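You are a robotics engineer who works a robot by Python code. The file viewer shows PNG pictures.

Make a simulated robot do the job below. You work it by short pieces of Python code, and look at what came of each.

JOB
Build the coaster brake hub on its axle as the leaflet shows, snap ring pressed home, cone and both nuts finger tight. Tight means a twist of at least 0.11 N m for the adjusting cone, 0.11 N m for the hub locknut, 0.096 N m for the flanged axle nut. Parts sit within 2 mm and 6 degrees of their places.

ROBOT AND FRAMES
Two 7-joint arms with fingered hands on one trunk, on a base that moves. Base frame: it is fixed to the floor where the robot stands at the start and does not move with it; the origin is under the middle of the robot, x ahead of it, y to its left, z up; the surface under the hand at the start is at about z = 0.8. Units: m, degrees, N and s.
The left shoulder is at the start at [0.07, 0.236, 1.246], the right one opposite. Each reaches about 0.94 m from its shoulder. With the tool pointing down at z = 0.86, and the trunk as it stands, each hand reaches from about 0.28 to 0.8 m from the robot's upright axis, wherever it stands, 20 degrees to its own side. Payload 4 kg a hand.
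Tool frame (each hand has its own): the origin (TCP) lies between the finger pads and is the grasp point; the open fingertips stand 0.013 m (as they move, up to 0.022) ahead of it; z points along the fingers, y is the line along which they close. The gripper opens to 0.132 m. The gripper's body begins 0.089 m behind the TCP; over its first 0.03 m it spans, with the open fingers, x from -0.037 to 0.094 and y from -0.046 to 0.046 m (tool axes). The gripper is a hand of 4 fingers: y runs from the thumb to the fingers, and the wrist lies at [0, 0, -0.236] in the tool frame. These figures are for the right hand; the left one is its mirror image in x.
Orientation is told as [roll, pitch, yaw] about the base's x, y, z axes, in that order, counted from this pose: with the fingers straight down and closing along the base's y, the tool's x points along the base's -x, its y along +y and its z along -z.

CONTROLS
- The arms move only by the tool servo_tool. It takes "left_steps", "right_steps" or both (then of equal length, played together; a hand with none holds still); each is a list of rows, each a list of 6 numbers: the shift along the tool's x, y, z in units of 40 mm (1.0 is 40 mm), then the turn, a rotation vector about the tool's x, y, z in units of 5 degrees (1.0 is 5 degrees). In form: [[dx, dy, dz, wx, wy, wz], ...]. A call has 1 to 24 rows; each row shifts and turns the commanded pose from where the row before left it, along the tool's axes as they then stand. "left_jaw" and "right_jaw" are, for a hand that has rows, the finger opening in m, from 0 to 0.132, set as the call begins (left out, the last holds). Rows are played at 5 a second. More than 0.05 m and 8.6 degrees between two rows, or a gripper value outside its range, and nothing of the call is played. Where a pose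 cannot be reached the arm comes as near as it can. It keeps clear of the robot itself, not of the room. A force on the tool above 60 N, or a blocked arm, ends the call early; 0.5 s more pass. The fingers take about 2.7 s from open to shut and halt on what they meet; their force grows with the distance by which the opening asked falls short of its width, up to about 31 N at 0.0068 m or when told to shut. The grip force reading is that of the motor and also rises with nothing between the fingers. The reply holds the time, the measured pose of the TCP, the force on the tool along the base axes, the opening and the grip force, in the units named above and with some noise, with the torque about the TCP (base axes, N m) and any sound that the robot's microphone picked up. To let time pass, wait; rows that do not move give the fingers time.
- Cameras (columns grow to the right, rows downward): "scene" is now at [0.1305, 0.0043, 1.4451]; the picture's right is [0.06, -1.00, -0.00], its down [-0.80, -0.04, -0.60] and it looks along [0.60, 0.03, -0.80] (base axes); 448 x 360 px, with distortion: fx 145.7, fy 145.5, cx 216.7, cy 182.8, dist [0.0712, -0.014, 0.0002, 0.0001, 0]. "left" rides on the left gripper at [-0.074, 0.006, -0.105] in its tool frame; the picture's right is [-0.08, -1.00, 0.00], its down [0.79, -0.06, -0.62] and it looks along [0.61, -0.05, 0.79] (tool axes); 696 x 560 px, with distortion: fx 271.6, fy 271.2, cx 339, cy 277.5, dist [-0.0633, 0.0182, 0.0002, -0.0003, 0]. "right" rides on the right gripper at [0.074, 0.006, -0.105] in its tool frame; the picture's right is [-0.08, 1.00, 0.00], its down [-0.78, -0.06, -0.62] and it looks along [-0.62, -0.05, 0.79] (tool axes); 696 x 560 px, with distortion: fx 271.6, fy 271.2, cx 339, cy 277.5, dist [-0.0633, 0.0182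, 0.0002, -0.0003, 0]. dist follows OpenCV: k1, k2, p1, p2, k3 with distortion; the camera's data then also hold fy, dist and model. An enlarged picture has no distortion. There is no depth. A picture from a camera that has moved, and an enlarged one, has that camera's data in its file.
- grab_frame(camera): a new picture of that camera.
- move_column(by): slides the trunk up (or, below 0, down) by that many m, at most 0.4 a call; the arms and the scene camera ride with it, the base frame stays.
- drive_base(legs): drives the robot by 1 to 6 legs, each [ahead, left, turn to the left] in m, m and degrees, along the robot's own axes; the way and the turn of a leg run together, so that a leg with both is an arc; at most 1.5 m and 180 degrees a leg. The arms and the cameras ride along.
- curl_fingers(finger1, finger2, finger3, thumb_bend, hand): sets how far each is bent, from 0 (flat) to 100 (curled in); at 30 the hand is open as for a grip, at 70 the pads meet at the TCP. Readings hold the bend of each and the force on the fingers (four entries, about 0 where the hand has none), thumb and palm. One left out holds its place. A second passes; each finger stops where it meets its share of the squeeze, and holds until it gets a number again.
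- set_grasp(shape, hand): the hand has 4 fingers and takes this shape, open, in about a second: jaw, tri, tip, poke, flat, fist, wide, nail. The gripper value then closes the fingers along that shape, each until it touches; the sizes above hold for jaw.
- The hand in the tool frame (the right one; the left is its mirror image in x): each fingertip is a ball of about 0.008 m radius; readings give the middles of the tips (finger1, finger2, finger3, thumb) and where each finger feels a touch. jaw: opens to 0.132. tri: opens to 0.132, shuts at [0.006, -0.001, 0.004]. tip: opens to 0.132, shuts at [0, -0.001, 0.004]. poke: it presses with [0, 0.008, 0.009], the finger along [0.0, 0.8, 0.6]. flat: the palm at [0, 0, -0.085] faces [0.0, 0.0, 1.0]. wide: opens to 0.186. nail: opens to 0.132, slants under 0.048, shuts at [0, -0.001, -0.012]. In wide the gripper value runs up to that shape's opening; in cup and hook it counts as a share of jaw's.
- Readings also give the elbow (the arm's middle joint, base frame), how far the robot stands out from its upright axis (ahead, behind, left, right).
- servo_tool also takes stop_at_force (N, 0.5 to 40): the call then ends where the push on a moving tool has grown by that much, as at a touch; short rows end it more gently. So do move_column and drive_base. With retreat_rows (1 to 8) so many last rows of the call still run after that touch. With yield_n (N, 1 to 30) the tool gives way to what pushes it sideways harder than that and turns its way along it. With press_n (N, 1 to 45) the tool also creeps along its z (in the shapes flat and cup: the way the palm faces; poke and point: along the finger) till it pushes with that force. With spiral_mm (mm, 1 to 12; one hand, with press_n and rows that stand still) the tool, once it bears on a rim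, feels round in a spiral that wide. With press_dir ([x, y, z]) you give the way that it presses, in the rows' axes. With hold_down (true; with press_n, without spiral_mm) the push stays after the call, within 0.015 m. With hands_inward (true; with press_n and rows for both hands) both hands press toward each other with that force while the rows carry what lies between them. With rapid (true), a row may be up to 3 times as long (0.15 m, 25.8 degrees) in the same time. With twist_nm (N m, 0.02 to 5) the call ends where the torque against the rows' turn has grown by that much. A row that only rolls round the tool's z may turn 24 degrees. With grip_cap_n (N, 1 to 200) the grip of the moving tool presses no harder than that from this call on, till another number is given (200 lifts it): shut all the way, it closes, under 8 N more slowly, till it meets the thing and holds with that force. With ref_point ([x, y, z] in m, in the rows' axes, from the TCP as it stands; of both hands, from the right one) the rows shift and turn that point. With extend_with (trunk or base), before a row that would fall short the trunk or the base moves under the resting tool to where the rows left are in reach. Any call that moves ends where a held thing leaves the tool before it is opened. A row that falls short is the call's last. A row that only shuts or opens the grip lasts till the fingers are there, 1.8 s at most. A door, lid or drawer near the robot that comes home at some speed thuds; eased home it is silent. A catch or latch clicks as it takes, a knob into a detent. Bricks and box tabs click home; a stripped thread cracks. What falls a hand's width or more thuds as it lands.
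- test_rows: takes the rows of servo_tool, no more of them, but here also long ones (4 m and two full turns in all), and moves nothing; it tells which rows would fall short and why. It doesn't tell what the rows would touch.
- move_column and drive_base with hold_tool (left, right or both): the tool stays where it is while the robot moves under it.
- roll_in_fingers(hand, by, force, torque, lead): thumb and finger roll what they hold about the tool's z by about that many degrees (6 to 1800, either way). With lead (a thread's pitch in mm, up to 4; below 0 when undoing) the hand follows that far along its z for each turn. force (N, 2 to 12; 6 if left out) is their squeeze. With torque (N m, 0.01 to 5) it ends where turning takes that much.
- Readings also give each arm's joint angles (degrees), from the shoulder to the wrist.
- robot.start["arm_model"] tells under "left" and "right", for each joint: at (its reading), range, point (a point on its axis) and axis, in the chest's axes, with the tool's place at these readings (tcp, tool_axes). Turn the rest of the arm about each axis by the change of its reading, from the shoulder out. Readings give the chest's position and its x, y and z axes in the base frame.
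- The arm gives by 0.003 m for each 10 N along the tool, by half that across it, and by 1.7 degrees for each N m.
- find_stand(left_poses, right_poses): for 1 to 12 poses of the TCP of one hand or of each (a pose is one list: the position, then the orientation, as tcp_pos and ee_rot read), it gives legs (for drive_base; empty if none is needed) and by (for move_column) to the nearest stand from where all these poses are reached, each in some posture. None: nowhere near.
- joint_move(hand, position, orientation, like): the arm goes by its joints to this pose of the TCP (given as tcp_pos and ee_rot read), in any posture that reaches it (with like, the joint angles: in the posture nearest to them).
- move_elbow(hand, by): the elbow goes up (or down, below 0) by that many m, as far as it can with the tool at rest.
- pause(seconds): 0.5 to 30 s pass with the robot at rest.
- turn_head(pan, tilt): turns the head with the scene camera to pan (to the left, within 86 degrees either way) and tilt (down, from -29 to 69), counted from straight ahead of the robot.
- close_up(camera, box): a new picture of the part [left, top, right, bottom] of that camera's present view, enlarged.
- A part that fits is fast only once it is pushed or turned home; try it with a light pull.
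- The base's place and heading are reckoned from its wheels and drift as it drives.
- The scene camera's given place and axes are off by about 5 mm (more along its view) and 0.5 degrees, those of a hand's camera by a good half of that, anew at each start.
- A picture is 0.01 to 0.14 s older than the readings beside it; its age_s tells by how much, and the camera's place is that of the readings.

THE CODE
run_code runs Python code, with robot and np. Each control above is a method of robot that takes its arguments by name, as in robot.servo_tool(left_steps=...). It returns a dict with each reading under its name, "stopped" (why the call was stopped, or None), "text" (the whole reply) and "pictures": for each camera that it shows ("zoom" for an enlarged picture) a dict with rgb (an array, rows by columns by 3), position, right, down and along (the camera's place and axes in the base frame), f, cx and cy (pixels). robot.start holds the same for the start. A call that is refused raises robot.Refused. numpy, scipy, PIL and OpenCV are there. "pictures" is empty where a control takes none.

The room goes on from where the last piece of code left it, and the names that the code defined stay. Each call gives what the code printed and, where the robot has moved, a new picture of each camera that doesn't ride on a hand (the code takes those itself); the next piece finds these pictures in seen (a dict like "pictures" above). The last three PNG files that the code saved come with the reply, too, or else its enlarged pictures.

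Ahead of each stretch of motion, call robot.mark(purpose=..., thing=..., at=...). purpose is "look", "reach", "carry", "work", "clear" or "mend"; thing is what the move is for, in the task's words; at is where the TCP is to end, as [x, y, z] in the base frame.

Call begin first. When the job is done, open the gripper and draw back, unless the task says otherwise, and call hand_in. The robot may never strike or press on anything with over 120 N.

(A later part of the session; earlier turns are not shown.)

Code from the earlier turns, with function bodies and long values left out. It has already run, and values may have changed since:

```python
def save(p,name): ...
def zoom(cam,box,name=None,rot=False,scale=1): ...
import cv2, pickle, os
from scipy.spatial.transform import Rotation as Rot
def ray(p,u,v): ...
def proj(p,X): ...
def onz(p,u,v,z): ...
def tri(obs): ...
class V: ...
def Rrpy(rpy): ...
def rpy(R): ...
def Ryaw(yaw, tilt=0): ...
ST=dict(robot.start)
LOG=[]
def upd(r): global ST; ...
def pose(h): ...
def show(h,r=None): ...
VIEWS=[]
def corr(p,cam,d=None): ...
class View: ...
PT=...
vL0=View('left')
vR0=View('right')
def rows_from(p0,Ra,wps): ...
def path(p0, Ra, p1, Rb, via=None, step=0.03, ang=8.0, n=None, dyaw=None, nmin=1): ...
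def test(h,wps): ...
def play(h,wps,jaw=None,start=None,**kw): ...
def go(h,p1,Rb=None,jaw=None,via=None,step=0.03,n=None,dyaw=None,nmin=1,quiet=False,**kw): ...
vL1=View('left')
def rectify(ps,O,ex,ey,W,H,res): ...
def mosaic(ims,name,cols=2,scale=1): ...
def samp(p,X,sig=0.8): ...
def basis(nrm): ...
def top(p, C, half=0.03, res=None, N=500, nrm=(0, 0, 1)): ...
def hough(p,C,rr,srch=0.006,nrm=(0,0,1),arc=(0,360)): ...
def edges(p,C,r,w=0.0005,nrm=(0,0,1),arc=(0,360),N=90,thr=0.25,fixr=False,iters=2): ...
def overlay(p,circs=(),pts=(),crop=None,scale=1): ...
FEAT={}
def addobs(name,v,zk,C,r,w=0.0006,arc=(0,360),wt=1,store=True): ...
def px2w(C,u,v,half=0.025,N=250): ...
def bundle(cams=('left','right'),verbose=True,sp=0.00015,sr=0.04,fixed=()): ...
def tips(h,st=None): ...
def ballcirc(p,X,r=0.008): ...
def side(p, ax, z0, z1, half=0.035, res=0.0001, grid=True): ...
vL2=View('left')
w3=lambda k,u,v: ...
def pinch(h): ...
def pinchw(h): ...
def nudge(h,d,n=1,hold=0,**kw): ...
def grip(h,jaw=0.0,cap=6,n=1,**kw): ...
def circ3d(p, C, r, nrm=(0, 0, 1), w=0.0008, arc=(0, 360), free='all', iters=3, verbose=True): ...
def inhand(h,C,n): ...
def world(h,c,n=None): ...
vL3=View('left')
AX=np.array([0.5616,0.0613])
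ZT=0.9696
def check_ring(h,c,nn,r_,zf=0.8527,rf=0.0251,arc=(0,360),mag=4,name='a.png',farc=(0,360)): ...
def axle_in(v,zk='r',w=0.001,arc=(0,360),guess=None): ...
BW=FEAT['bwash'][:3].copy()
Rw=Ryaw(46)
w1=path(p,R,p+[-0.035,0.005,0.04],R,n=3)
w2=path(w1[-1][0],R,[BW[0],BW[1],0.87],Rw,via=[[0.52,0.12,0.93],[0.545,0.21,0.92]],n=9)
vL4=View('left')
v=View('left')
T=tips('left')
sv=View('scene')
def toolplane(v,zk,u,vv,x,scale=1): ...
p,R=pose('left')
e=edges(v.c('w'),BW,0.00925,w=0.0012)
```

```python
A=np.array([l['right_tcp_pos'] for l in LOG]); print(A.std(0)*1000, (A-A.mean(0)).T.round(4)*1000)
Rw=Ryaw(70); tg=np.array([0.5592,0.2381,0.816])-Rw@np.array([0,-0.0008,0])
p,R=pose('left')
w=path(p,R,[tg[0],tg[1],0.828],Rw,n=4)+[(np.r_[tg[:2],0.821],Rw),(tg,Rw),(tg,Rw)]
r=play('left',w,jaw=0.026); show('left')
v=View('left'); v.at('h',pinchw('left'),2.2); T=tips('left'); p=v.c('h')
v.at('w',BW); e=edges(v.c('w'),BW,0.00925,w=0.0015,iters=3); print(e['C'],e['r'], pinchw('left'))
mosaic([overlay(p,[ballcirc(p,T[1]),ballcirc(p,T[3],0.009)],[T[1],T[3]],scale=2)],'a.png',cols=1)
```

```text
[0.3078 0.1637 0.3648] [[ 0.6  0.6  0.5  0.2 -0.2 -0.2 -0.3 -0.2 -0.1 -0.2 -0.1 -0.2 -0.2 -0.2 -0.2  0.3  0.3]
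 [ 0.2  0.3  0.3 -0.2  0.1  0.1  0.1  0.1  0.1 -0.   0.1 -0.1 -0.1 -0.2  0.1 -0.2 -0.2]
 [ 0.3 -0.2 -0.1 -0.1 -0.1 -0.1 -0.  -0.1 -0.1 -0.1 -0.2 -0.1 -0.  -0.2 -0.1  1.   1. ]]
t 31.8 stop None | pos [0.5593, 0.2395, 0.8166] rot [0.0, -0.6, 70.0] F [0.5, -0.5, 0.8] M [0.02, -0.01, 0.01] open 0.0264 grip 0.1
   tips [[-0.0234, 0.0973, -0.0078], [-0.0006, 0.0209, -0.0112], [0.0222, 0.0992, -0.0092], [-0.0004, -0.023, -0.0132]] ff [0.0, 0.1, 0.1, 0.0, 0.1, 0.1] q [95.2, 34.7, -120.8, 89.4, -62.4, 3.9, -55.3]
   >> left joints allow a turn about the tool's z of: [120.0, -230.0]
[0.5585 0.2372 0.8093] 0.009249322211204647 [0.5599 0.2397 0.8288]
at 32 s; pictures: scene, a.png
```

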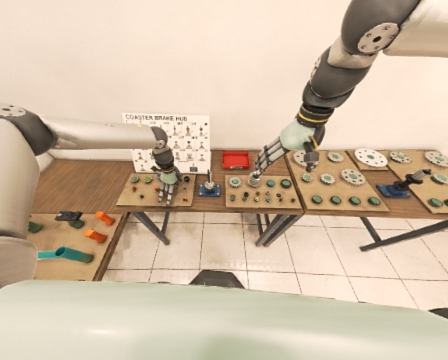

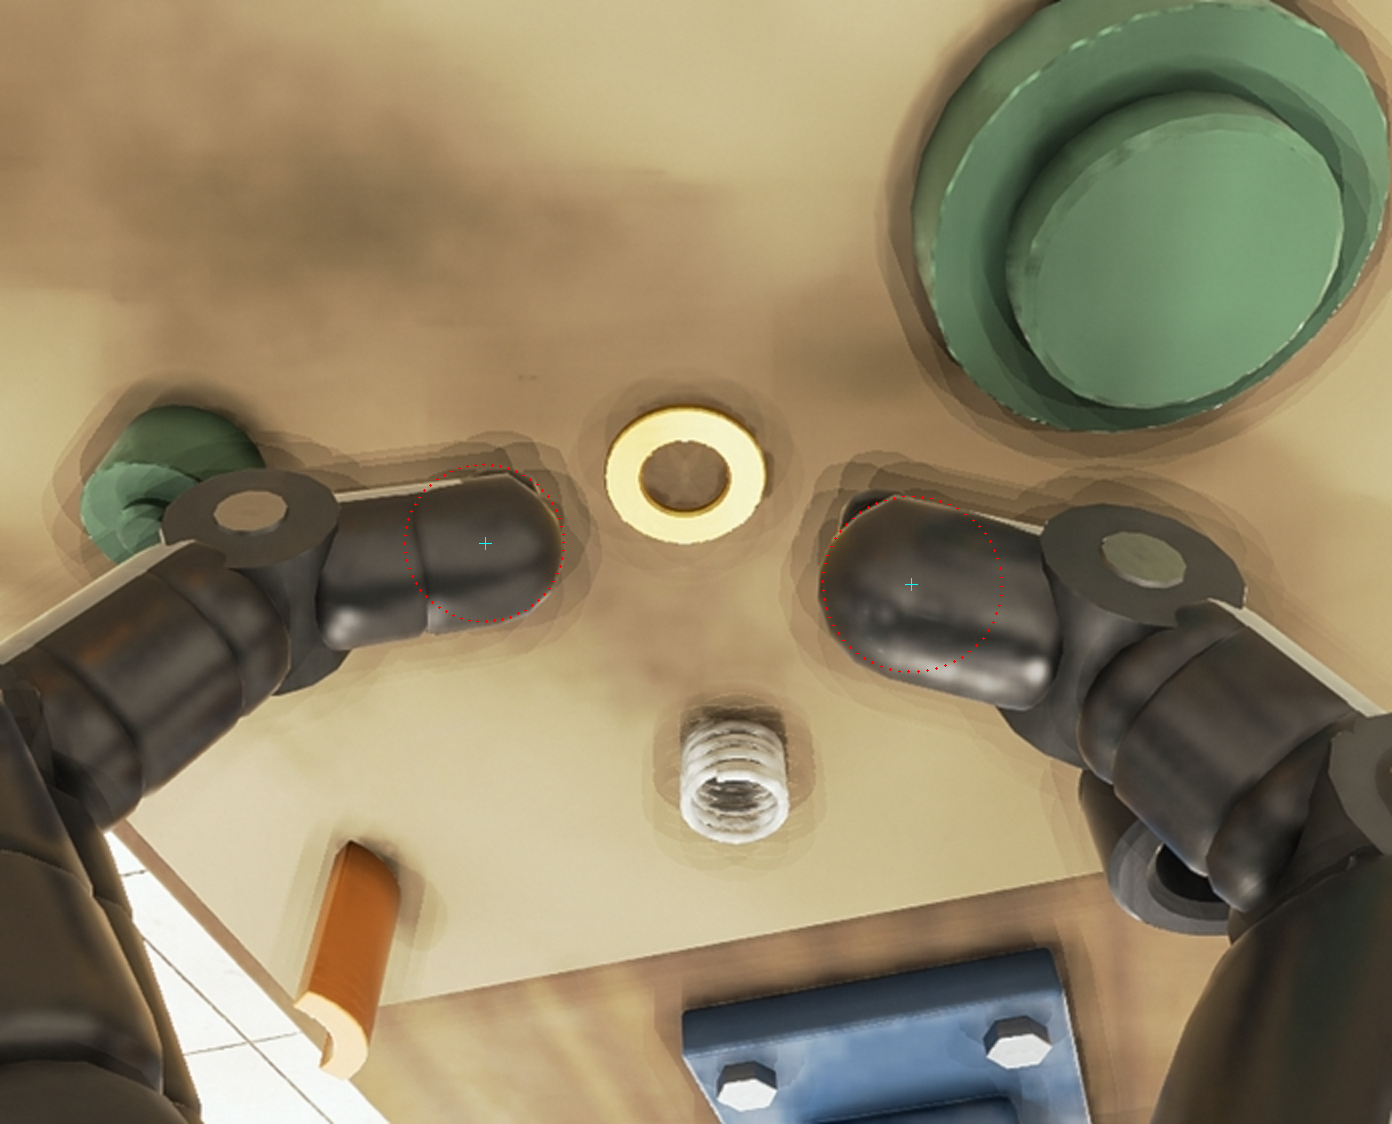

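```python
import time
def camR(p):
    Rc=np.stack([p['right'],p['down'],p['along']],1); U,_,Vt=np.linalg.svd(Rc); return U@Vt
for vv in VIEWS:
    if vv.cam=='scene': continue
    P=np.array(vv.st[vv.cam+'_tcp_pos']); R=Rrpy(vv.st[vv.cam+'_ee_rot'])
    print(vv.id,vv.cam,(R.T@(vv.full['position']-P)*1000).round(2),Rot.from_matrix(R.T@camR(vv.full)).as_rotvec(degrees=True).round(2),vv.full['age_s'])
for i in range(3):
    p=robot.grab_frame(camera='left')['pictures']['left']; print(p['position'],p['along'],p['age_s']); time.sleep(0.5)
print(v.full['position'],v.z['h']['position'],v.z['w']['position'])
```

```text
0 left [ -74.63    6.09 -104.94] [-29.08  31.16 -90.57] 0.043
1 right [  74.08    5.6  -105.87] [-28.94 -31.29  90.62] 0.042
3 left [ -74.13    5.78 -106.24] [-28.84  31.24 -90.63] 0.046
5 right [  74.08    5.6  -105.87] [-28.93 -31.3   90.61] 0.046
6 left [ -74.07    5.67 -104.86] [-29.02  31.26 -90.48] 0.033
7 left [ -74.2     4.23 -104.68] [-28.99  31.3  -90.44] 0.046
8 left [ -73.86    5.22 -104.19] [-28.97  31.31 -90.59] 0.031
9 left [ -73.86    5.22 -104.19] [-28.97  31.31 -90.59] 0.031
10 right [  72.79    5.2  -106.17] [-28.95 -31.29  90.77] 0.031
12 left [ -73.15    4.53 -104.93] [-28.99  31.29 -90.63] 0.033
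13 left [ -73.45    5.04 -105.08] [-28.91  31.35 -90.65] 0.034
14 left [ -75.05    5.   -106.16] [-28.9   31.17 -90.54] 0.018
15 left [ -76.71    3.67 -103.11] [-28.92  31.26 -90.55] 0.02
16 left [ -74.81    5.81 -104.72] [-29.02  31.31 -90.67] 0.023
17 left [ -75.77    6.22 -105.86] [-28.87  31.29 -90.62] 0.025
18 left [ -75.14    6.56 -104.09] [-28.86  31.3  -90.46] 0.026
19 right [  72.79    5.2  -106.17] [-28.94 -31.28  90.78] 0.026
21 left [ -75.17    6.46 -103.95] [-28.86  31.31 -90.46] 0.027
22 left [ -74.43    4.31 -105.54] [-28.89  31.14 -90.54] 0.047
23 left [ -74.43    4.31 -105.54] [-28.89  31.14 -90.54] 0.047
24 left [ -75.73    5.56 -104.84] [-28.75  31.08 -90.65] 0.016
26 left [ -73.38    6.4  -105.44] [-28.93  31.35 -90.71] 0.018
[0.578  0.3096 0.9228] [-0.1614 -0.5873 -0.7931] 0.018
[0.578  0.3096 0.9228] [-0.1614 -0.5873 -0.7931] 0.018
[0.578  0.3096 0.9228] [-0.1614 -0.5873 -0.7931] 0.018
[0.578  0.3096 0.9228] [0.578  0.3096 0.9228] [0.578  0.3096 0.9228]
at 32 s; pictures: none, as the robot has not moved
```

```python
MOUNT={'left':(np.array([-74.35,5.6,-104.95])/1000,Rot.from_rotvec([-28.92,31.27,-90.57],degrees=True).as_matrix()),
       'right':(np.array([74.35,5.6,-104.95])/1000,Rot.from_rotvec([-28.92,-31.27,90.57],degrees=True).as_matrix())}
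def rpose(h,st=None):
    st=ST if st is None else st
    return np.array(st[h+'_tcp_pos']),Rrpy(st[h+'_ee_rot'])
def campose(h,p):
    R=camR(p)@MOUNT[h][1].T; return np.array(p['position'])-R@MOUNT[h][0],R
EST={h:dict(p=rpose(h)[0],R=rpose(h)[1],vp=np.ones(3)*0.36,vr=0.02,last=rpose(h)[0],lastc=None) for h in ('left','right')}
def pose(h): return EST[h]['p'].copy(),EST[h]['R'].copy()
def kf(h,p,R=None,var=0.4,varr=0.012):
    E=EST[h]; K=E['vp']/(E['vp']+var); E['p']=E['p']+K*(p-E['p']); E['vp']=(1-K)*E['vp']
    if R is not None:
        k=E['vr']/(E['vr']+varr); E['R']=Rot.from_rotvec(k*Rot.from_matrix(R@E['R'].T).as_rotvec()).as_matrix()@E['R']; E['vr']*=(1-k)
INNOV=[]
def servo(h,rows,jaw=None,**kw):
    a={h+'_steps':[[float(x) for x in r_] for r_ in rows]}
    if jaw is not None: a[h+'_jaw']=float(jaw)
    r=upd(robot.servo_tool(**a,**kw)); E=EST[h]; L=0; A=0
    for row in rows:
        d=E['R']@np.array(row[:3])*0.04; E['p']=E['p']+d; E['R']=E['R']@Rot.from_rotvec(np.array(row[3:])*5,degrees=True).as_matrix(); L+=np.linalg.norm(d)*1000; A+=np.linalg.norm(row[3:])*5
    E['vp']=E['vp']+(0.003*L)**2+(0.006*A)**2+(0.02 if L>0 else 0.003); E['vr']+=0.002+(0.002*A)**2+(0.0005*L)**2
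    p,R=rpose(h); inn=(p-E['p'])*1000; innr=Rot.from_matrix(R@E['R'].T).as_rotvec(degrees=True)
    if r['stopped'] or 'press_n' in kw:
        E['vp']=E['vp']+np.where(abs(inn)>1.8,100,[0.1,0.1,100]); E['vr']+=0.05
    elif abs(inn).max()>2.5: E['vp']=E['vp']+np.where(abs(inn)>2.5,10,0)
    if abs(innr).max()>1: E['vr']+=1
    INNOV.append((h,L,A,inn,innr))
    if np.linalg.norm(p-E['last'])>0.00025 or E['vp'].max()>1: kf(h,p,R)
    E['last']=p; E['inn']=inn; E['innr']=innr
    return r
def resync(h):
    p,R=rpose(h); EST[h].update(p=p,R=R,vp=np.ones(3)*0.4,vr=0.012,last=p)
def play(h,wps,jaw=None,**kw):
    p,R=pose(h); rows=rows_from(p,R,wps); r=None
    for i in range(0,len(rows),24):
        r=servo(h,rows[i:i+24],jaw if i==0 else None,**kw)
        if r['stopped']: break
    return r
def nudge(h,d,n=1,hold=0,jaw=None,**kw):
    p,R=pose(h); return servo(h,[np.r_[R.T@np.array(d)/0.04/n,0,0,0]]*n+[np.zeros(6)]*hold,jaw,**kw)
def grip(h,jaw=0.0,cap=6,n=1,**kw):
    r=servo(h,[np.zeros(6)]*n,jaw,grip_cap_n=cap,**kw); show(h); return r
_show=show
def show(h):
    _show(h); E=EST[h]; print('   est',E['p'],rpy(E['R']).round(2),'inn',E.get('inn',np.zeros(3)).round(1),E.get('innr',np.zeros(3)).round(2))
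def go(h,p1,Rb=None,jaw=None,via=None,step=0.03,n=None,dyaw=None,nmin=1,hold=0,**kw):
    p,R=pose(h); Rb=R if Rb is None else Rb
    w=path(p,R,p1,Rb,via=via,step=step,n=n,dyaw=dyaw,nmin=nmin); r=play(h,w+[w[-1]]*hold,jaw=jaw,**kw); show(h); return r
def tips(h):
    p,R=pose(h); return p+np.array(ST[h+'_fingertips'])@R.T
class View2(View):
    def __init__(s,cam):
        View.__init__(s,cam)
        if cam!='scene':
            pc,Rc=campose(cam,s.full); E=EST[cam]; s.raw=(pc,Rc)
            if E['lastc'] is None or np.linalg.norm(pc-E['lastc'])>0.00025: kf(cam,pc,Rc)
            E['lastc']=pc; s.P,s.R=pose(cam)
    def c(s,key=None):
        p=s.full if key is None else s.z[key]
        if s.cam=='scene': return corr(p,s.cam)
        q=dict(p); q['position']=s.P+s.R@MOUNT[s.cam][0]; q['right'],q['down'],q['along']=(s.R@MOUNT[s.cam][1]).T
        return corr(q,s.cam)
v=View2('left'); print(v.raw[0],pose('left')[0]); v.at('w',BW)
C,n=circ3d(v.c('w'),[0.559,0.2375,0.8093],0.00925,w=0.001,free='pos',arc=(120,380))
c,_=inhand('left',C,n); print('washer in tool',c*1000, 'pinch',pinch('left')*1000)
e=edges(v.c('w'),C,0.00525,w=0.0005); print(e['C'],e['r'])
save({'rgb':overlay(v.c('w'),[(C,0.00925)])},'a.png')
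```

```text
[0.5584 0.2387 0.8171] [0.5589 0.2391 0.8169]
C [0.559  0.2376 0.8089] n [ 0. -0.  1.] tilt 0.0 med 0.009 87
washer in tool [ 1.4998 -0.6819  7.914 ] pinch [ -0.5   -0.55 -12.2 ]
[0.559  0.2376 0.8089] 0.005424523504102978
at 32 s; pictures: a.png
```

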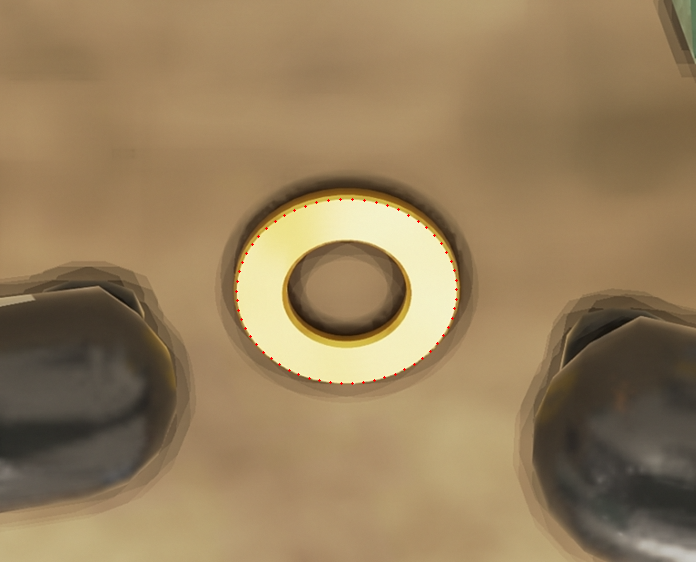

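```python
p,R=pose('left')
r=play('left',[(np.array([C[0],C[1],0.8125])-Rw@np.array([0,-0.0007,0]),Rw)]); 
r=servo('left',[np.zeros(6)]*3,press_n=3); show('left')
v=View2('left'); v.at('w',BW,4); save(v.z['w'],'a.png')
C,n=circ3d(v.c('w'),C,0.00925,w=0.001,free='pos',arc=(120,380)); print(inhand('left',C,n)[0]*1000)
```

```text
t 33.2 stop None | pos [0.5582, 0.2389, 0.8081] rot [0.4, 0.1, 70.0] F [-0.2, -1.5, 0.1] M [-0.02, -0.01, 0.01] open 0.0264 grip 0.0
   tips [[-0.0234, 0.0973, -0.0078], [-0.0006, 0.0209, -0.0112], [0.0222, 0.0992, -0.0092], [-0.0004, -0.023, -0.0132]] ff [0.0, 0.0, 0.1, 0.0, 0.1, 0.1] q [94.3, 34.5, -120.8, 88.4, -61.7, 4.4, -56.0]
   >> left joints allow a turn about the tool's z of: [120.0, -240.0]
   est [0.5585 0.2385 0.8081] [ 0.36  0.1  70.  ] inn [-0.5  0.6 -4.3] [ 0.07  0.21 -0.  ]
C [0.5597 0.238  0.8086] n [ 0. -0.  1.] tilt 0.0 med 0.02 87
[-0.1882 -1.1407  0.0093]
at 33 s; pictures: scene, a.png
```

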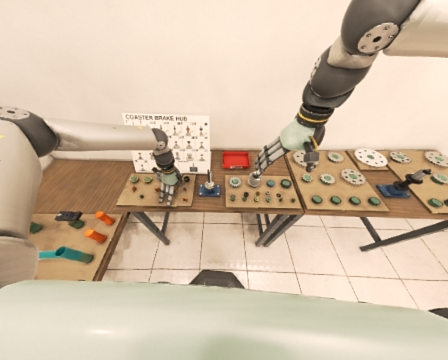

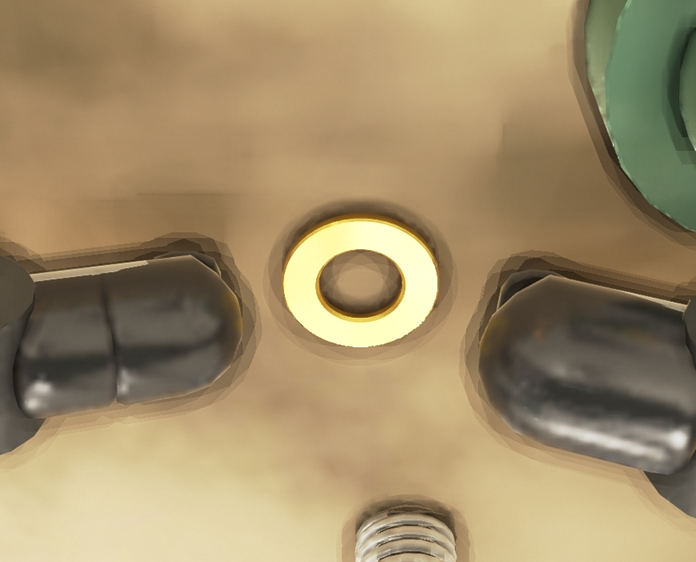

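```python
r=servo('left',[np.zeros(6)]*5,press_n=3); show('left')
v=View2('left'); v.at('w',BW,4); save(v.z['w'],'a.png')
C,n=circ3d(v.c('w'),C,0.00925,w=0.001,free='pos',arc=(120,380)); print(inhand('left',C,n)[0]*1000)
```

```text
t 34.7 stop None | pos [0.5579, 0.2385, 0.8059] rot [0.5, 0.2, 70.0] F [0.6, -0.2, 1.7] M [0.03, 0.09, -0.02] open 0.0264 grip 0.0
   tips [[-0.0232, 0.1008, -0.0101], [-0.0006, 0.0209, -0.0112], [0.023, 0.1021, -0.0116], [-0.0004, -0.023, -0.0132]] ff [0.2, 1.6, 0.1, 0.0, 0.0, 0.0] q [93.9, 34.2, -120.9, 87.8, -61.6, 4.5, -56.2]
   >> left_touch: [-, [0.0013, 0.0501, -0.0137], -, -]
   >> left joints allow a turn about the tool's z of: [120.0, -240.0]
   est [0.5584 0.2383 0.8059] [ 0.47  0.19 70.  ] inn [-0.7  0.3 -2.7] [-0.02  0.17  0.01]
C [0.5588 0.2385 0.8094] n [-0.  0.  1.] tilt 0.0 med 0.013 87
[-0.17   -0.4088 -2.8342]
at 35 s; pictures: scene, a.png
```

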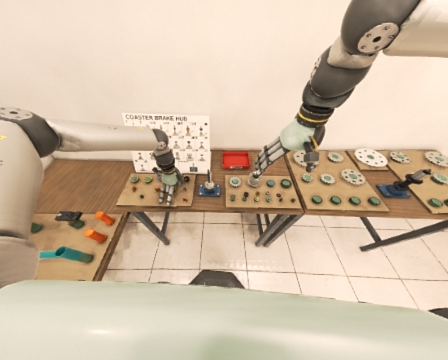

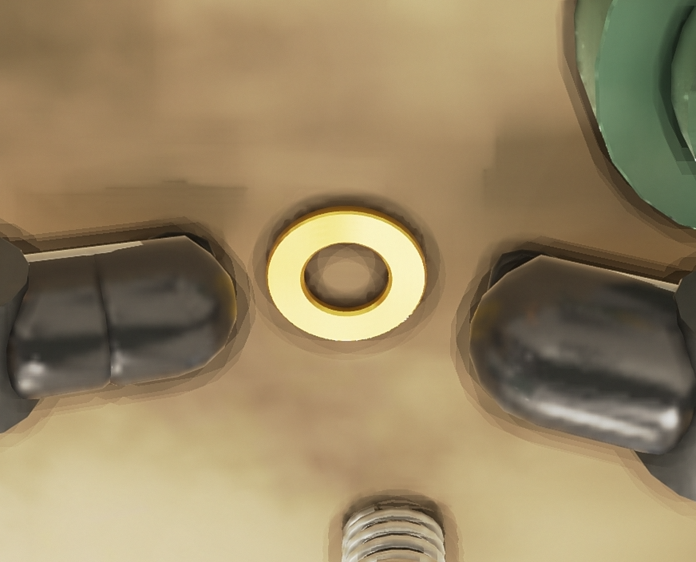

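```python
r=servo('left',[[0,-0.0008/0.04,0,0,0,0]]+[np.zeros(6)]*4,jaw=0.022,press_n=3); show('left')
v=View2('left'); v.at('w',BW,4); save(v.z['w'],'a.png')
C,n=circ3d(v.c('w'),C,0.00925,w=0.001,free='pos',arc=(120,380)); print(inhand('left',C,n)[0]*1000)
```

```text
t 36.4 stop None | pos [0.5584, 0.2379, 0.8048] rot [0.3, 0.1, 70.0] F [-0.6, 0.2, 3.8] M [0.0, 0.03, -0.01] open 0.0218 grip 0.0
   tips [[-0.0233, 0.1029, -0.0121], [0.0001, 0.0176, -0.0108], [0.0231, 0.1002, -0.0093], [-0.0001, -0.0199, -0.0129]] ff [0.0, 1.3, 0.4, 0.0, 1.6, 0.0] q [93.8, 34.1, -120.9, 87.6, -61.4, 4.4, -56.3]
   >> left_touch: [-, [-0.0012, 0.0167, -0.0029], [0.0235, 0.0984, -0.0036], [0.0, -0.0205, -0.0028]]
   >> left joints allow a turn about the tool's z of: [120.0, -240.0]
   est [0.5589 0.2381 0.8048] [ 0.33  0.12 70.  ] inn [-0.7 -0.3 -1.7] [ 0.02 -0.21 -0.03]
C [0.5588 0.2382 0.8087] n [-0. -0.  1.] tilt 0.0 med 0.019 80
[-0.0399  0.358  -3.4677]
at 36 s; pictures: scene, a.png
```

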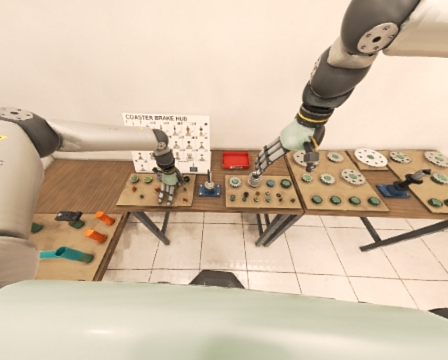

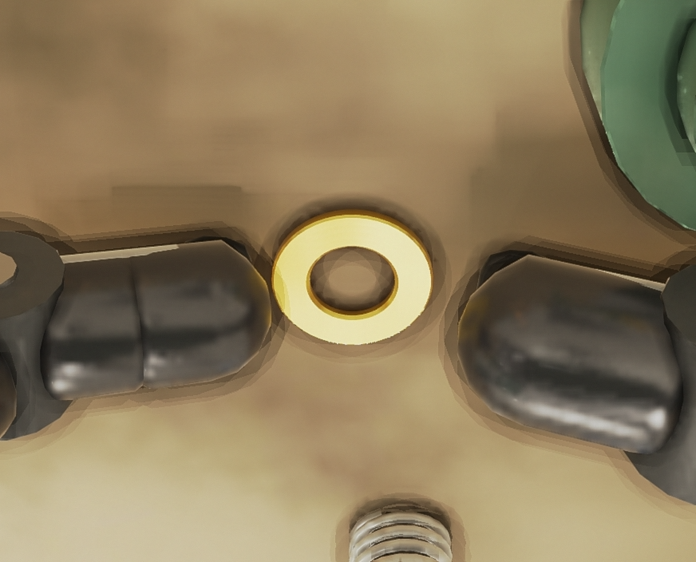

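```python
r=servo('left',[np.zeros(6)]*4,jaw=0.0,press_n=3,grip_cap_n=5); show('left')
v=View2('left'); v.at('w',BW,5); save(v.z['w'],'a.png')
```

```text
t 37.7 stop None | pos [0.5578, 0.2371, 0.8061] rot [0.6, 0.1, 70.0] F [-0.9, -0.1, 2.4] M [0.11, 0.35, -0.06] open 0.0123 grip 5.0
   tips [[-0.0229, 0.0979, -0.0082], [-0.0006, 0.0134, -0.0111], [0.0228, 0.0978, -0.0078], [-0.0005, -0.0172, -0.013]] ff [1.6, 3.5, 1.8, 0.1, 3.4, 0.0] q [93.9, 34.0, -120.9, 87.5, -61.7, 4.7, -56.3]
   >> left_touch: [[-0.023, 0.0984, -0.0014], [0.0005, 0.0081, -0.0035], [0.0232, 0.0977, -0.0011], [-0.0006, -0.0101, -0.0045]]
   >> left joints allow a turn about the tool's z of: [120.0, -240.0]
   est [0.5586 0.2377 0.8061] [ 0.56  0.11 70.  ] inn [-1.3 -0.9  0.9] [ 0.15  0.21 -0.01]
at 38 s; pictures: scene, a.png
```

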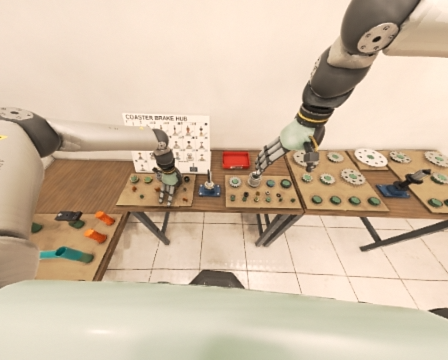

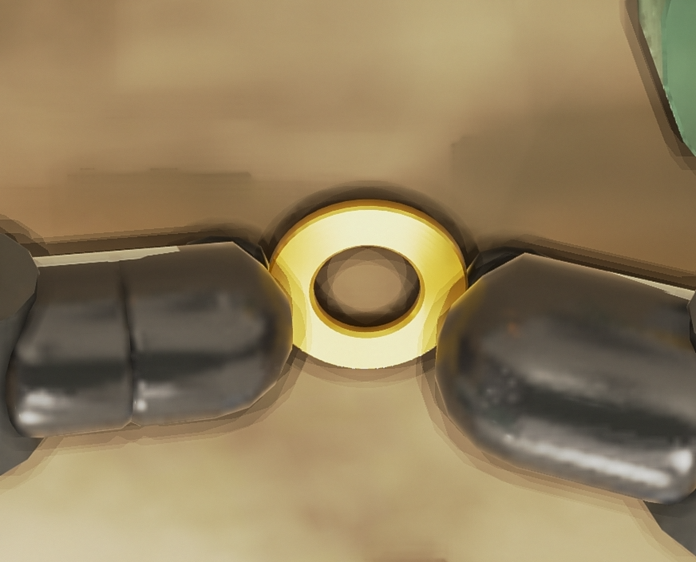

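```python
robot.mark(purpose='carry',thing='brass washer',at=[0.5616,0.0613,0.892])
r=nudge('left',[0,0,0.04],n=5); show('left')
v=View2('left'); C=world('left',np.array([0,-0.001,-0.0045])); v.at('w',C,6)
C,n=circ3d(v.c('w'),C,0.00925,w=0.0012,arc=[(35,105),(205,295)]); print(inhand('left',C,n))
C2,n2=circ3d(v.c('w'),C,0.0054,n,w=0.0005); print(inhand('left',C2,n2))
save({'rgb':overlay(v.c('w'),[(C,0.00925,n),(C2,0.0054,n2)],scale=1.5)},'a.png')
```

```text
t 39.2 stop None | pos [0.5592, 0.2375, 0.8451] rot [0.2, 0.2, 70.0] F [0.4, 0.1, -0.4] M [0.01, -0.02, 0.02] open 0.0121 grip 5.6
   tips [[-0.0232, 0.0832, 0.001], [-0.0006, 0.0134, -0.0111], [0.0236, 0.0858, -0.0011], [0.0, -0.0158, -0.0138]] ff [0.1, 4.4, 0.0, 0.1, 4.5, 0.0] q [97.8, 35.9, -119.2, 91.0, -65.3, 6.0, -55.2]
   >> left_touch: [-, [-0.0005, 0.009, -0.0029], -, [-0.0009, -0.0096, -0.0032]]
   >> left joints allow a turn about the tool's z of: [120.0, -230.0]
   est [0.5587 0.2376 0.8458] [ 0.43  0.15 70.01] inn [ 0.7 -0.1 -1.1] [-0.21 -0.34 -0.01]
C [0.5608 0.2383 0.8496] n [-0.0034  0.02    0.9998] tilt 1.2 med 0.011 43
(array([-0.0011, -0.0018, -0.004 ]), array([-0.015 ,  0.0167, -0.9997]))
C [0.5606 0.2378 0.8492] n [-0.0043 -0.0054  1.    ] tilt 0.4 med 0.012 120
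(array([-0.0006, -0.0018, -0.0037]), array([ 0.0092,  0.0088, -0.9999]))
at 39 s; pictures: scene, a.png
```

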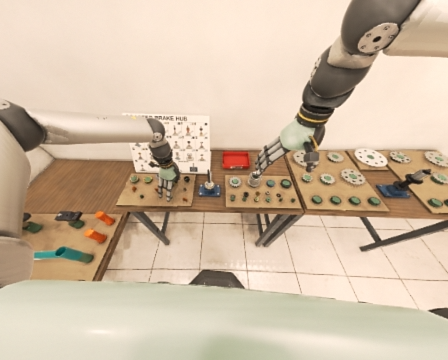

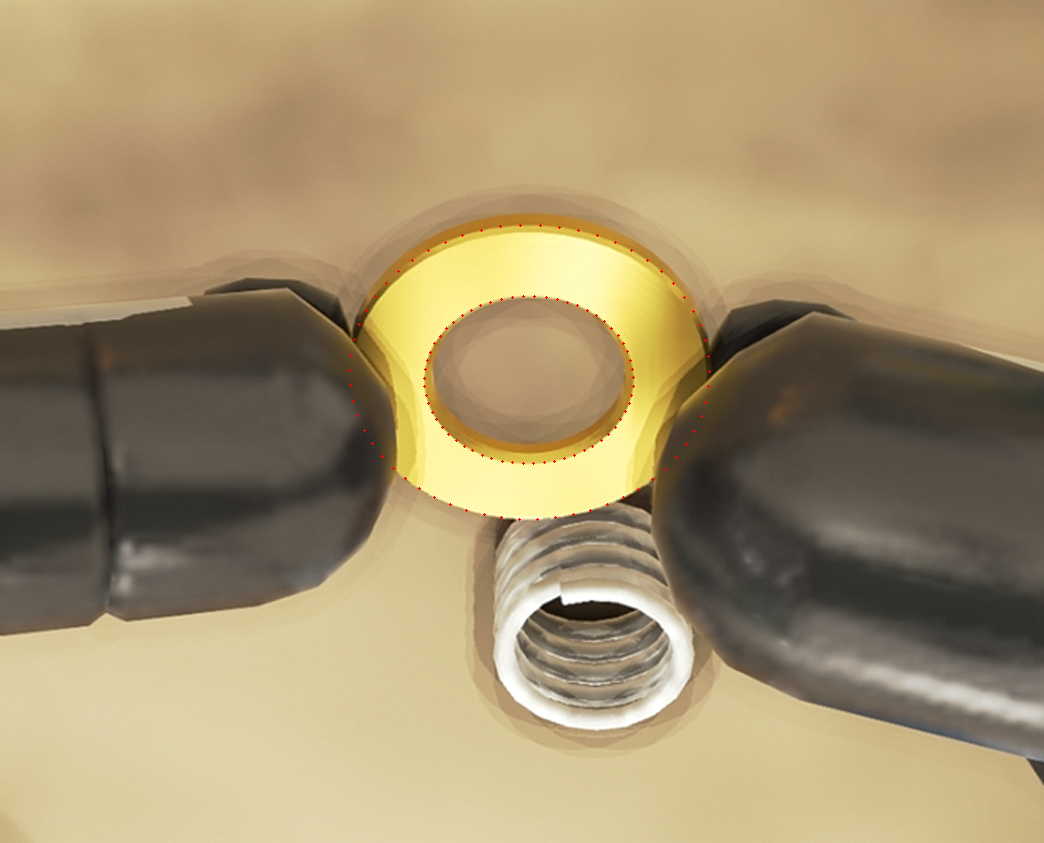

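```python
c=np.array([-0.0006,-0.0018,-0.0037]); nn=np.array([0,0,-1.])
tgt=np.r_[AX,ZT+0.022]-Rw@c
r=go('left',tgt,Rw,via=[[0.559,0.22,0.95],[0.56,0.13,0.995]],n=11,hold=1)
def see_tip(h,mag=6,w=0.0012,arc=(0,360),extra=None):
    v=View2(h); v.at('t',np.r_[AX,ZT],mag); p=v.c('t')
    C,r_=hough(p,np.r_[AX,ZT],(0.0034,0.0036),srch=0.002)
    e=edges(p,C,0.0035,w=0.0003,arc=arc); print('tip on plane',e['C'],round(e['r']*1000,3),e['n'],round(e['rms'],3))
    return v,e
v,e=see_tip('left')
C,n=world('left',c,nn); C,n=circ3d(v.c('t'),C,0.0054,n,w=0.0006); print(inhand('left',C,n))
save({'rgb':overlay(v.c('t'),[(C,0.0054,n),(e['C'],e['r'])],scale=1.5)},'a.png')
```

```text
t 42.5 stop None | pos [0.5571, 0.0626, 0.9889] rot [-0.5, 0.4, 70.1] F [0.2, -0.7, 0.7] M [-0.02, -0.05, 0.01] open 0.012 grip 5.2
   tips [[-0.0232, 0.0832, 0.001], [-0.0006, 0.0134, -0.0111], [0.0236, 0.0858, -0.0011], [0.0, -0.0158, -0.0138]] ff [0.0, 4.3, 0.0, 0.0, 4.4, 0.0] q [112.6, 14.9, -114.1, 90.1, -71.3, 21.4, -35.6]
   >> left_touch: [-, [0.0006, 0.0087, -0.0045], -, [-0.0016, -0.0098, -0.004]]
   >> left joints allow a turn about the tool's z of: [150.0, -210.0]
   est [0.5572 0.0622 0.9886] [-0.33  0.26 70.07] inn [-2.6  1.2  1. ] [-0.55 -0.33  0.1 ]
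tip on plane [0.5618 0.0619 0.9696] 3.503 87 0.023
C [0.5595 0.0613 0.9913] n [ 0.0043 -0.0071  1.    ] tilt 0.5 med 0.019 84
(array([-0.0001, -0.002 , -0.003 ]), array([ 0.0098, -0.0126, -0.9999]))
at 43 s; pictures: scene, a.png
```

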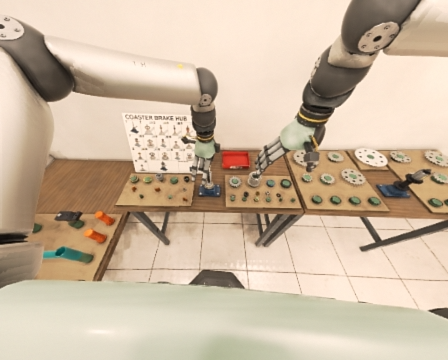

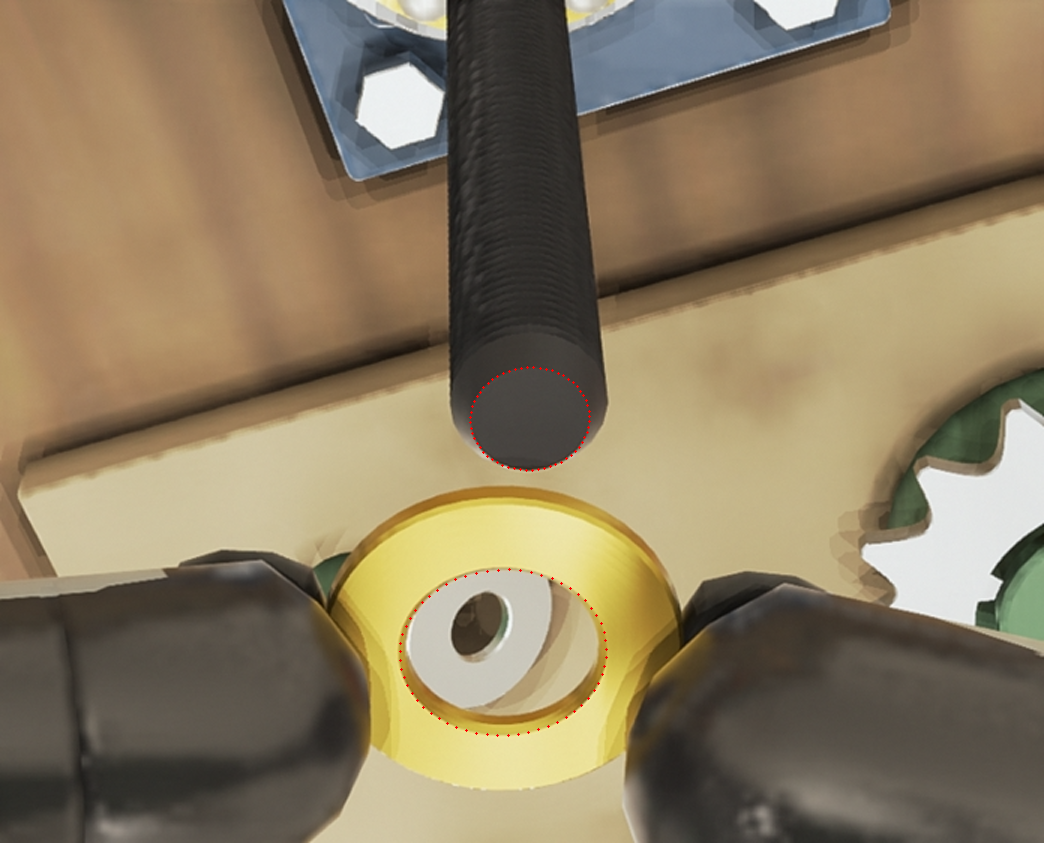

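```python
c=np.array([-0.00035,-0.0019,-0.00335]); C=world('left',c)
d=np.r_[e['C'][:2]-C[:2],ZT+0.004-C[2]]; print(d)
p,R=pose('left')
r=play('left',[(p+d*[0.8,0.8,0.4],Rw),(p+d*[1,1,0.8],Rw),(p+d,Rw),(p+d,Rw)]); show('left')
v=View2('left'); v.at('t',np.r_[AX,ZT]); C,n=world('left',c,nn); print(C)
q=v.c('t'); 
e=edges(q,np.r_[C[:2],ZT],0.0035,w=0.001,arc=(170,330),iters=3,fixr=True); print(e['C'],e['n'],e['rms'])
save({'rgb':overlay(q,[(C,0.0054,n),(np.r_[C[:2],ZT],0.0035)],scale=1.5)},'a.png')
```

```text
[ 0.0022  0.0003 -0.018 ]
t 43.4 stop None | pos [0.5598, 0.0622, 0.9701] rot [0.0, -0.2, 69.7] F [-0.7, -0.3, 0.4] M [-0.03, -0.03, -0.04] open 0.012 grip 4.8
   tips [[-0.0232, 0.0832, 0.001], [-0.0006, 0.0134, -0.0111], [0.0236, 0.0858, -0.0011], [0.0, -0.0158, -0.0138]] ff [0.1, 4.3, 0.0, 0.0, 4.1, 0.0] q [110.8, 14.1, -115.1, 89.1, -70.5, 20.1, -36.3]
   >> left_touch: [-, [-0.0007, 0.0088, -0.0035], -, [-0.001, -0.01, -0.004]]
   >> left joints allow a turn about the tool's z of: [150.0, -210.0]
   est [0.5598 0.0622 0.9702] [-0.   -0.07 69.89] inn [-0.1  0.  -0.1] [ 0.19 -0.07 -0.3 ]
[0.5618 0.0619 0.9738]
[0.5618 0.0617 0.9696] 40 0.018102839328176985
at 43 s; pictures: scene, a.png
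```

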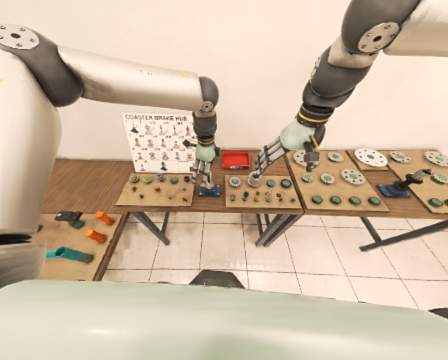

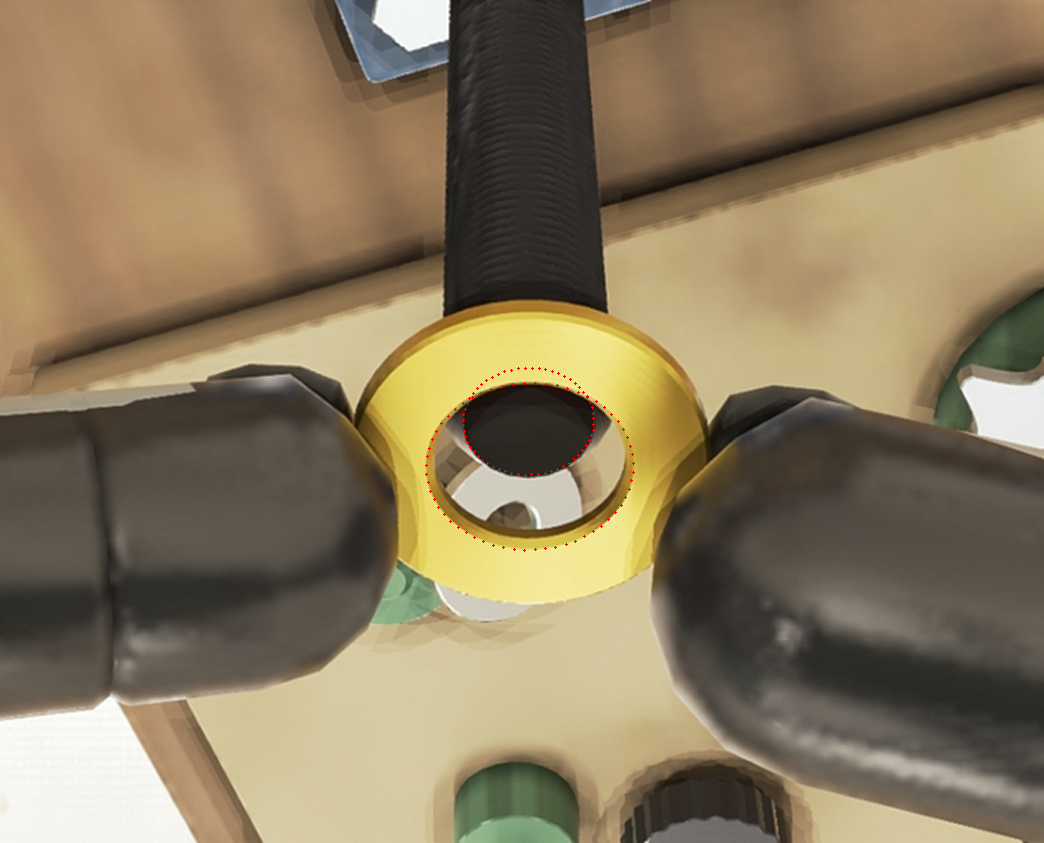

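```python
p,R=pose('left')
r=play('left',[(p+[0,-0.0001,-z],R) for z in (0.004,0.008,0.014)],stop_at_force=2.5); show('left')
if not r['stopped']:
    r=go('left',np.r_[pose('left')[0][:2],0.8895],Rw,n=5,stop_at_force=4)
v=View2('left'); C,n=world('left',c,nn); v.at('t',C,3); print(C); save(v.z['t'],'a.png')
```

```text
t 44.5 stop None | pos [0.5591, 0.0619, 0.9579] rot [0.0, -0.2, 69.7] F [-1.0, -0.5, -0.1] M [-0.01, 0.0, 0.0] open 0.012 grip 4.7
   tips [[-0.0232, 0.0832, 0.001], [0.0001, 0.0132, -0.0106], [0.0236, 0.0858, -0.0011], [0.0, -0.0171, -0.0121]] ff [0.0, 4.1, 0.0, 0.0, 3.7, 0.1] q [109.4, 13.9, -115.5, 89.0, -69.6, 18.8, -36.1]
   >> left_touch: [-, [-0.0001, 0.0079, -0.0041], -, [-0.0019, -0.0108, -0.0032]]
   >> left joints allow a turn about the tool's z of: [150.0, -210.0]
   est [0.5597 0.062  0.9568] [-0.03 -0.13 69.78] inn [-0.8 -0.2  1.4] [ 0.11 -0.   -0.11]
t 47.6 stop None | pos [0.5588, 0.0637, 0.8897] rot [-0.1, -0.1, 70.0] F [0.3, -1.4, -0.7] M [-0.02, -0.03, 0.03] open 0.0119 grip 5.1
   tips [[-0.0232, 0.0832, 0.001], [0.0001, 0.0132, -0.0106], [0.0236, 0.0858, -0.0011], [0.0, -0.0171, -0.0121]] ff [0.1, 4.4, 0.1, 0.0, 3.9, 0.0] q [102.6, 13.0, -118.1, 86.6, -65.4, 13.4, -36.4]
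   >> left_touch: [-, [0.001, 0.0077, -0.0044], -, [-0.0009, -0.0109, -0.0035]]
   >> left joints allow a turn about the tool's z of: [150.0, -210.0]
   est [0.5595 0.0625 0.8896] [-0.04 -0.04 70.  ] inn [-0.9  1.7  0.2] [ 0.06 -0.13 -0.  ]
[0.5615 0.0622 0.8928]
at 48 s; pictures: scene, a.png
```

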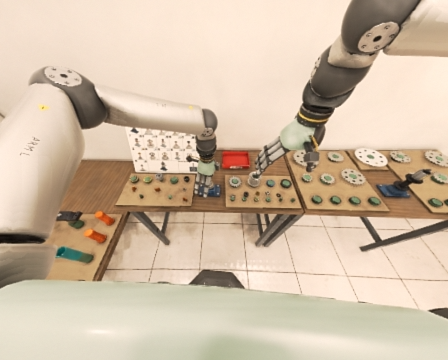

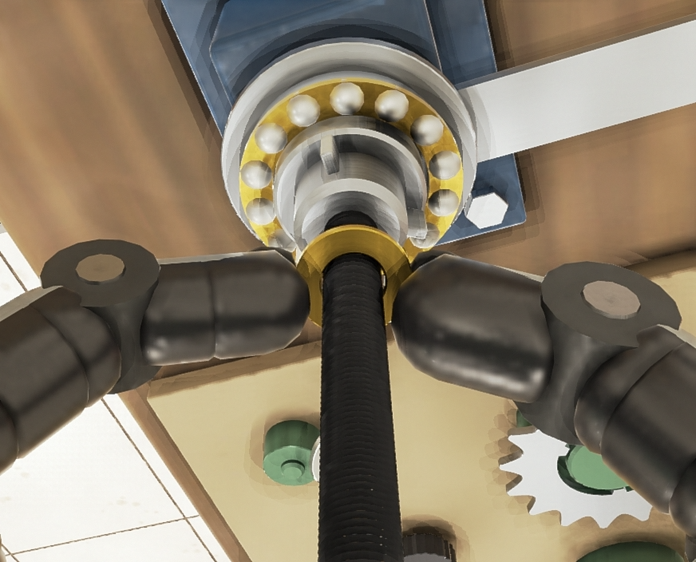

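```python
ims=[]
for vv in (vL0,vL1,vL2,vL4):
    ims.append(top(vv.c('spring'),[.553,.1905,.820],0.0175,N=350))
for vv in (vL1,vL2,vL4,vR0):
    ims.append(side(vv.c('spring'),[.553,.1905],0.798,0.833,half=0.0175))
mosaic(ims,'a.png',cols=4)
ims=[]
for k,C,vs in (('shoe1',[.5406,.450,.835],(vL0,vL3)),('shoe2',[.5396,.327,.835],(vL0,vL1,vL2,vL4)),('shoe3',[.4937,.1795,.835],(vL0,vL4))):
    for vv in vs:
        im=top(vv.c(k),C,0.0225,N=346); cv2.putText(im,f'{k} v{vv.id}',(3,14),0,0.5,(255,255,255),1); cv2.drawMarker(im,(173,173),(0,255,255),0,8,1); ims.append(im)
mosaic(ims,'b.png',cols=4)
```

```text
at 48 s; pictures: a.png, b.png
```

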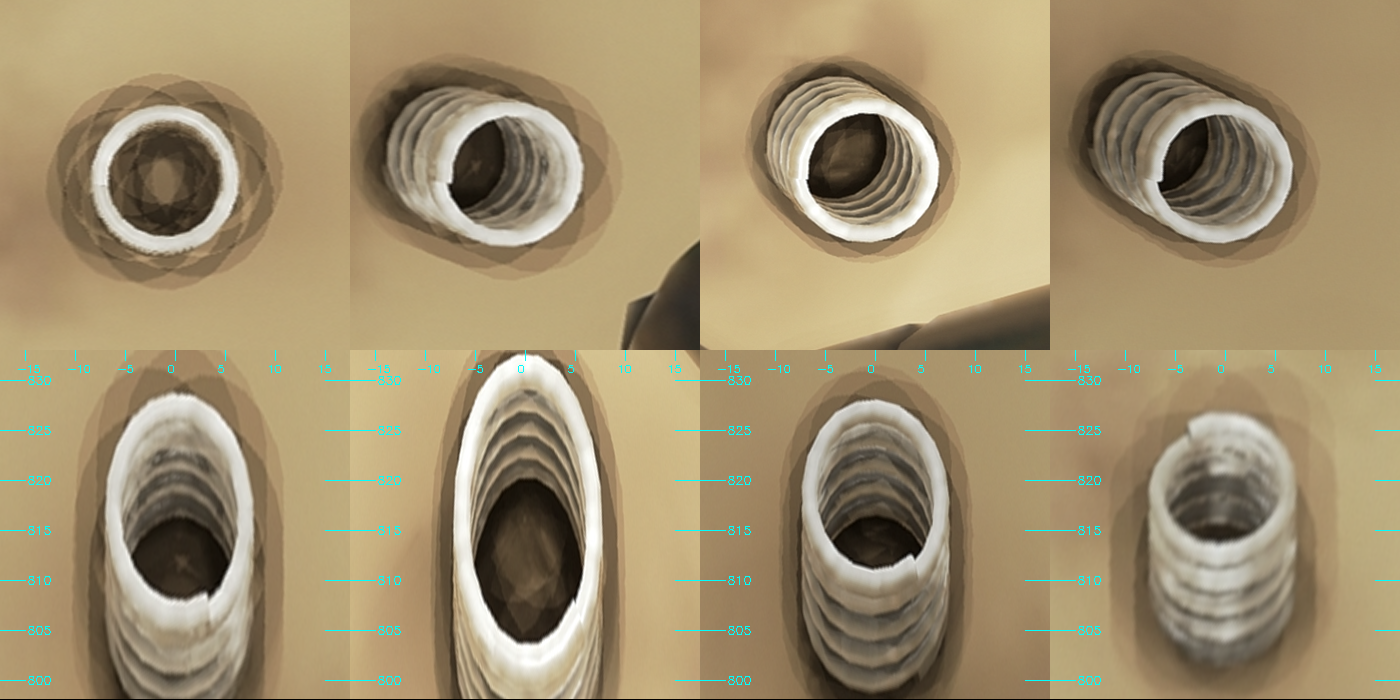

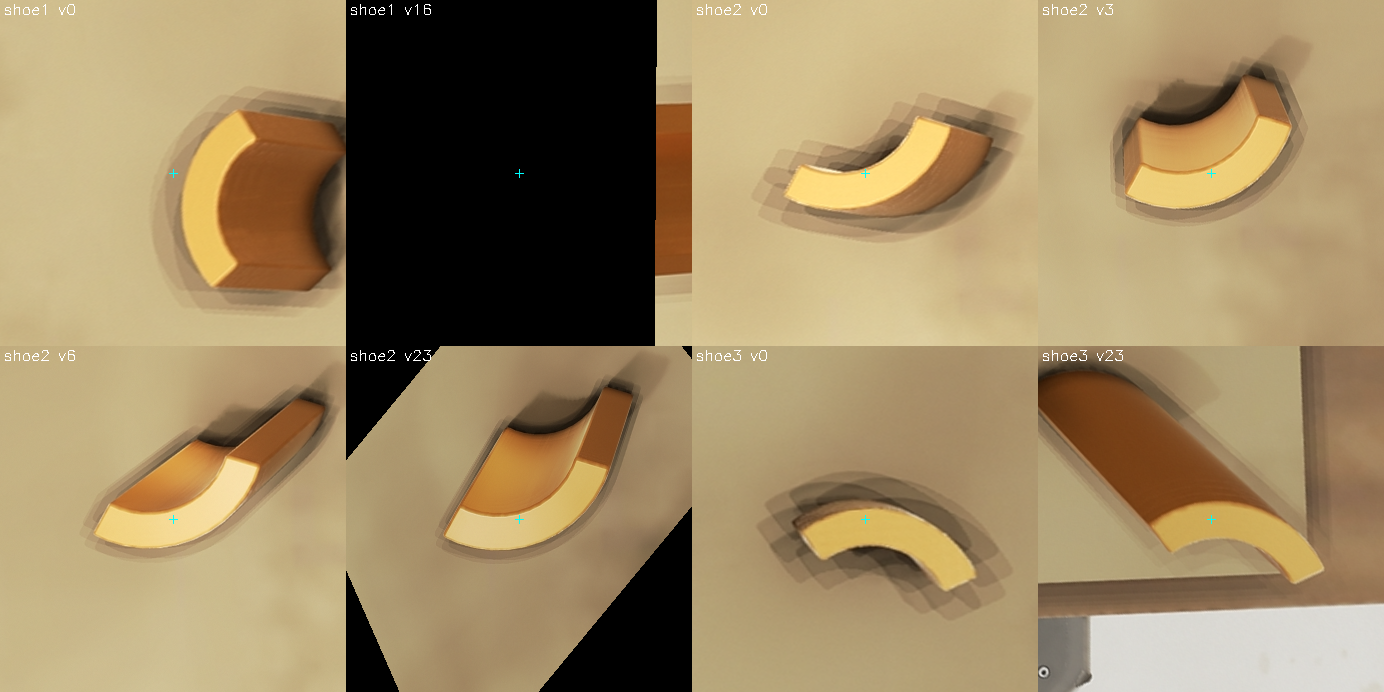

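```python
robot.mark(purpose='clear',thing='brass washer',at=[0.56,0.11,0.91])
upd(robot.set_grasp(shape='tip',hand='left')); show('left')
v=View2('left'); v.at('t',np.r_[AX,0.875],4); 
e=edges(v.c('t'),np.r_[AX,0.8805],0.00925,w=0.0015,arc=(-10,150),iters=3,fixr=True); print(e['C'],e['n'],e['rms'])
mosaic([v.z['t'],side(v.c('t'),AX,0.845,0.901,half=0.03)],'b.png')
```

```text
t 48.5 stop None | pos [0.5589, 0.0641, 0.89] rot [-0.1, -0.1, 70.0] F [0.4, 0.4, 0.1] M [0.03, -0.02, -0.02] open 0.1228 grip 0.0
   tips [[-0.0236, 0.1022, -0.012], [-0.0001, 0.072, 0.006], [0.022, 0.1024, -0.0123], [0.0005, -0.0694, 0.0051]] ff [0.0, 0.0, 0.0, 0.0, 0.0, 0.0] q [102.6, 13.0, -118.1, 86.7, -65.5, 13.3, -36.4]
   est [0.5596 0.0625 0.8894] [-0.03 -0.04 70.03] inn [-0.9  1.7  0.2] [ 0.06 -0.13 -0.  ]
[0.5618 0.0611 0.8805] 30 0.06977558921364774
at 49 s; pictures: scene, b.png
```

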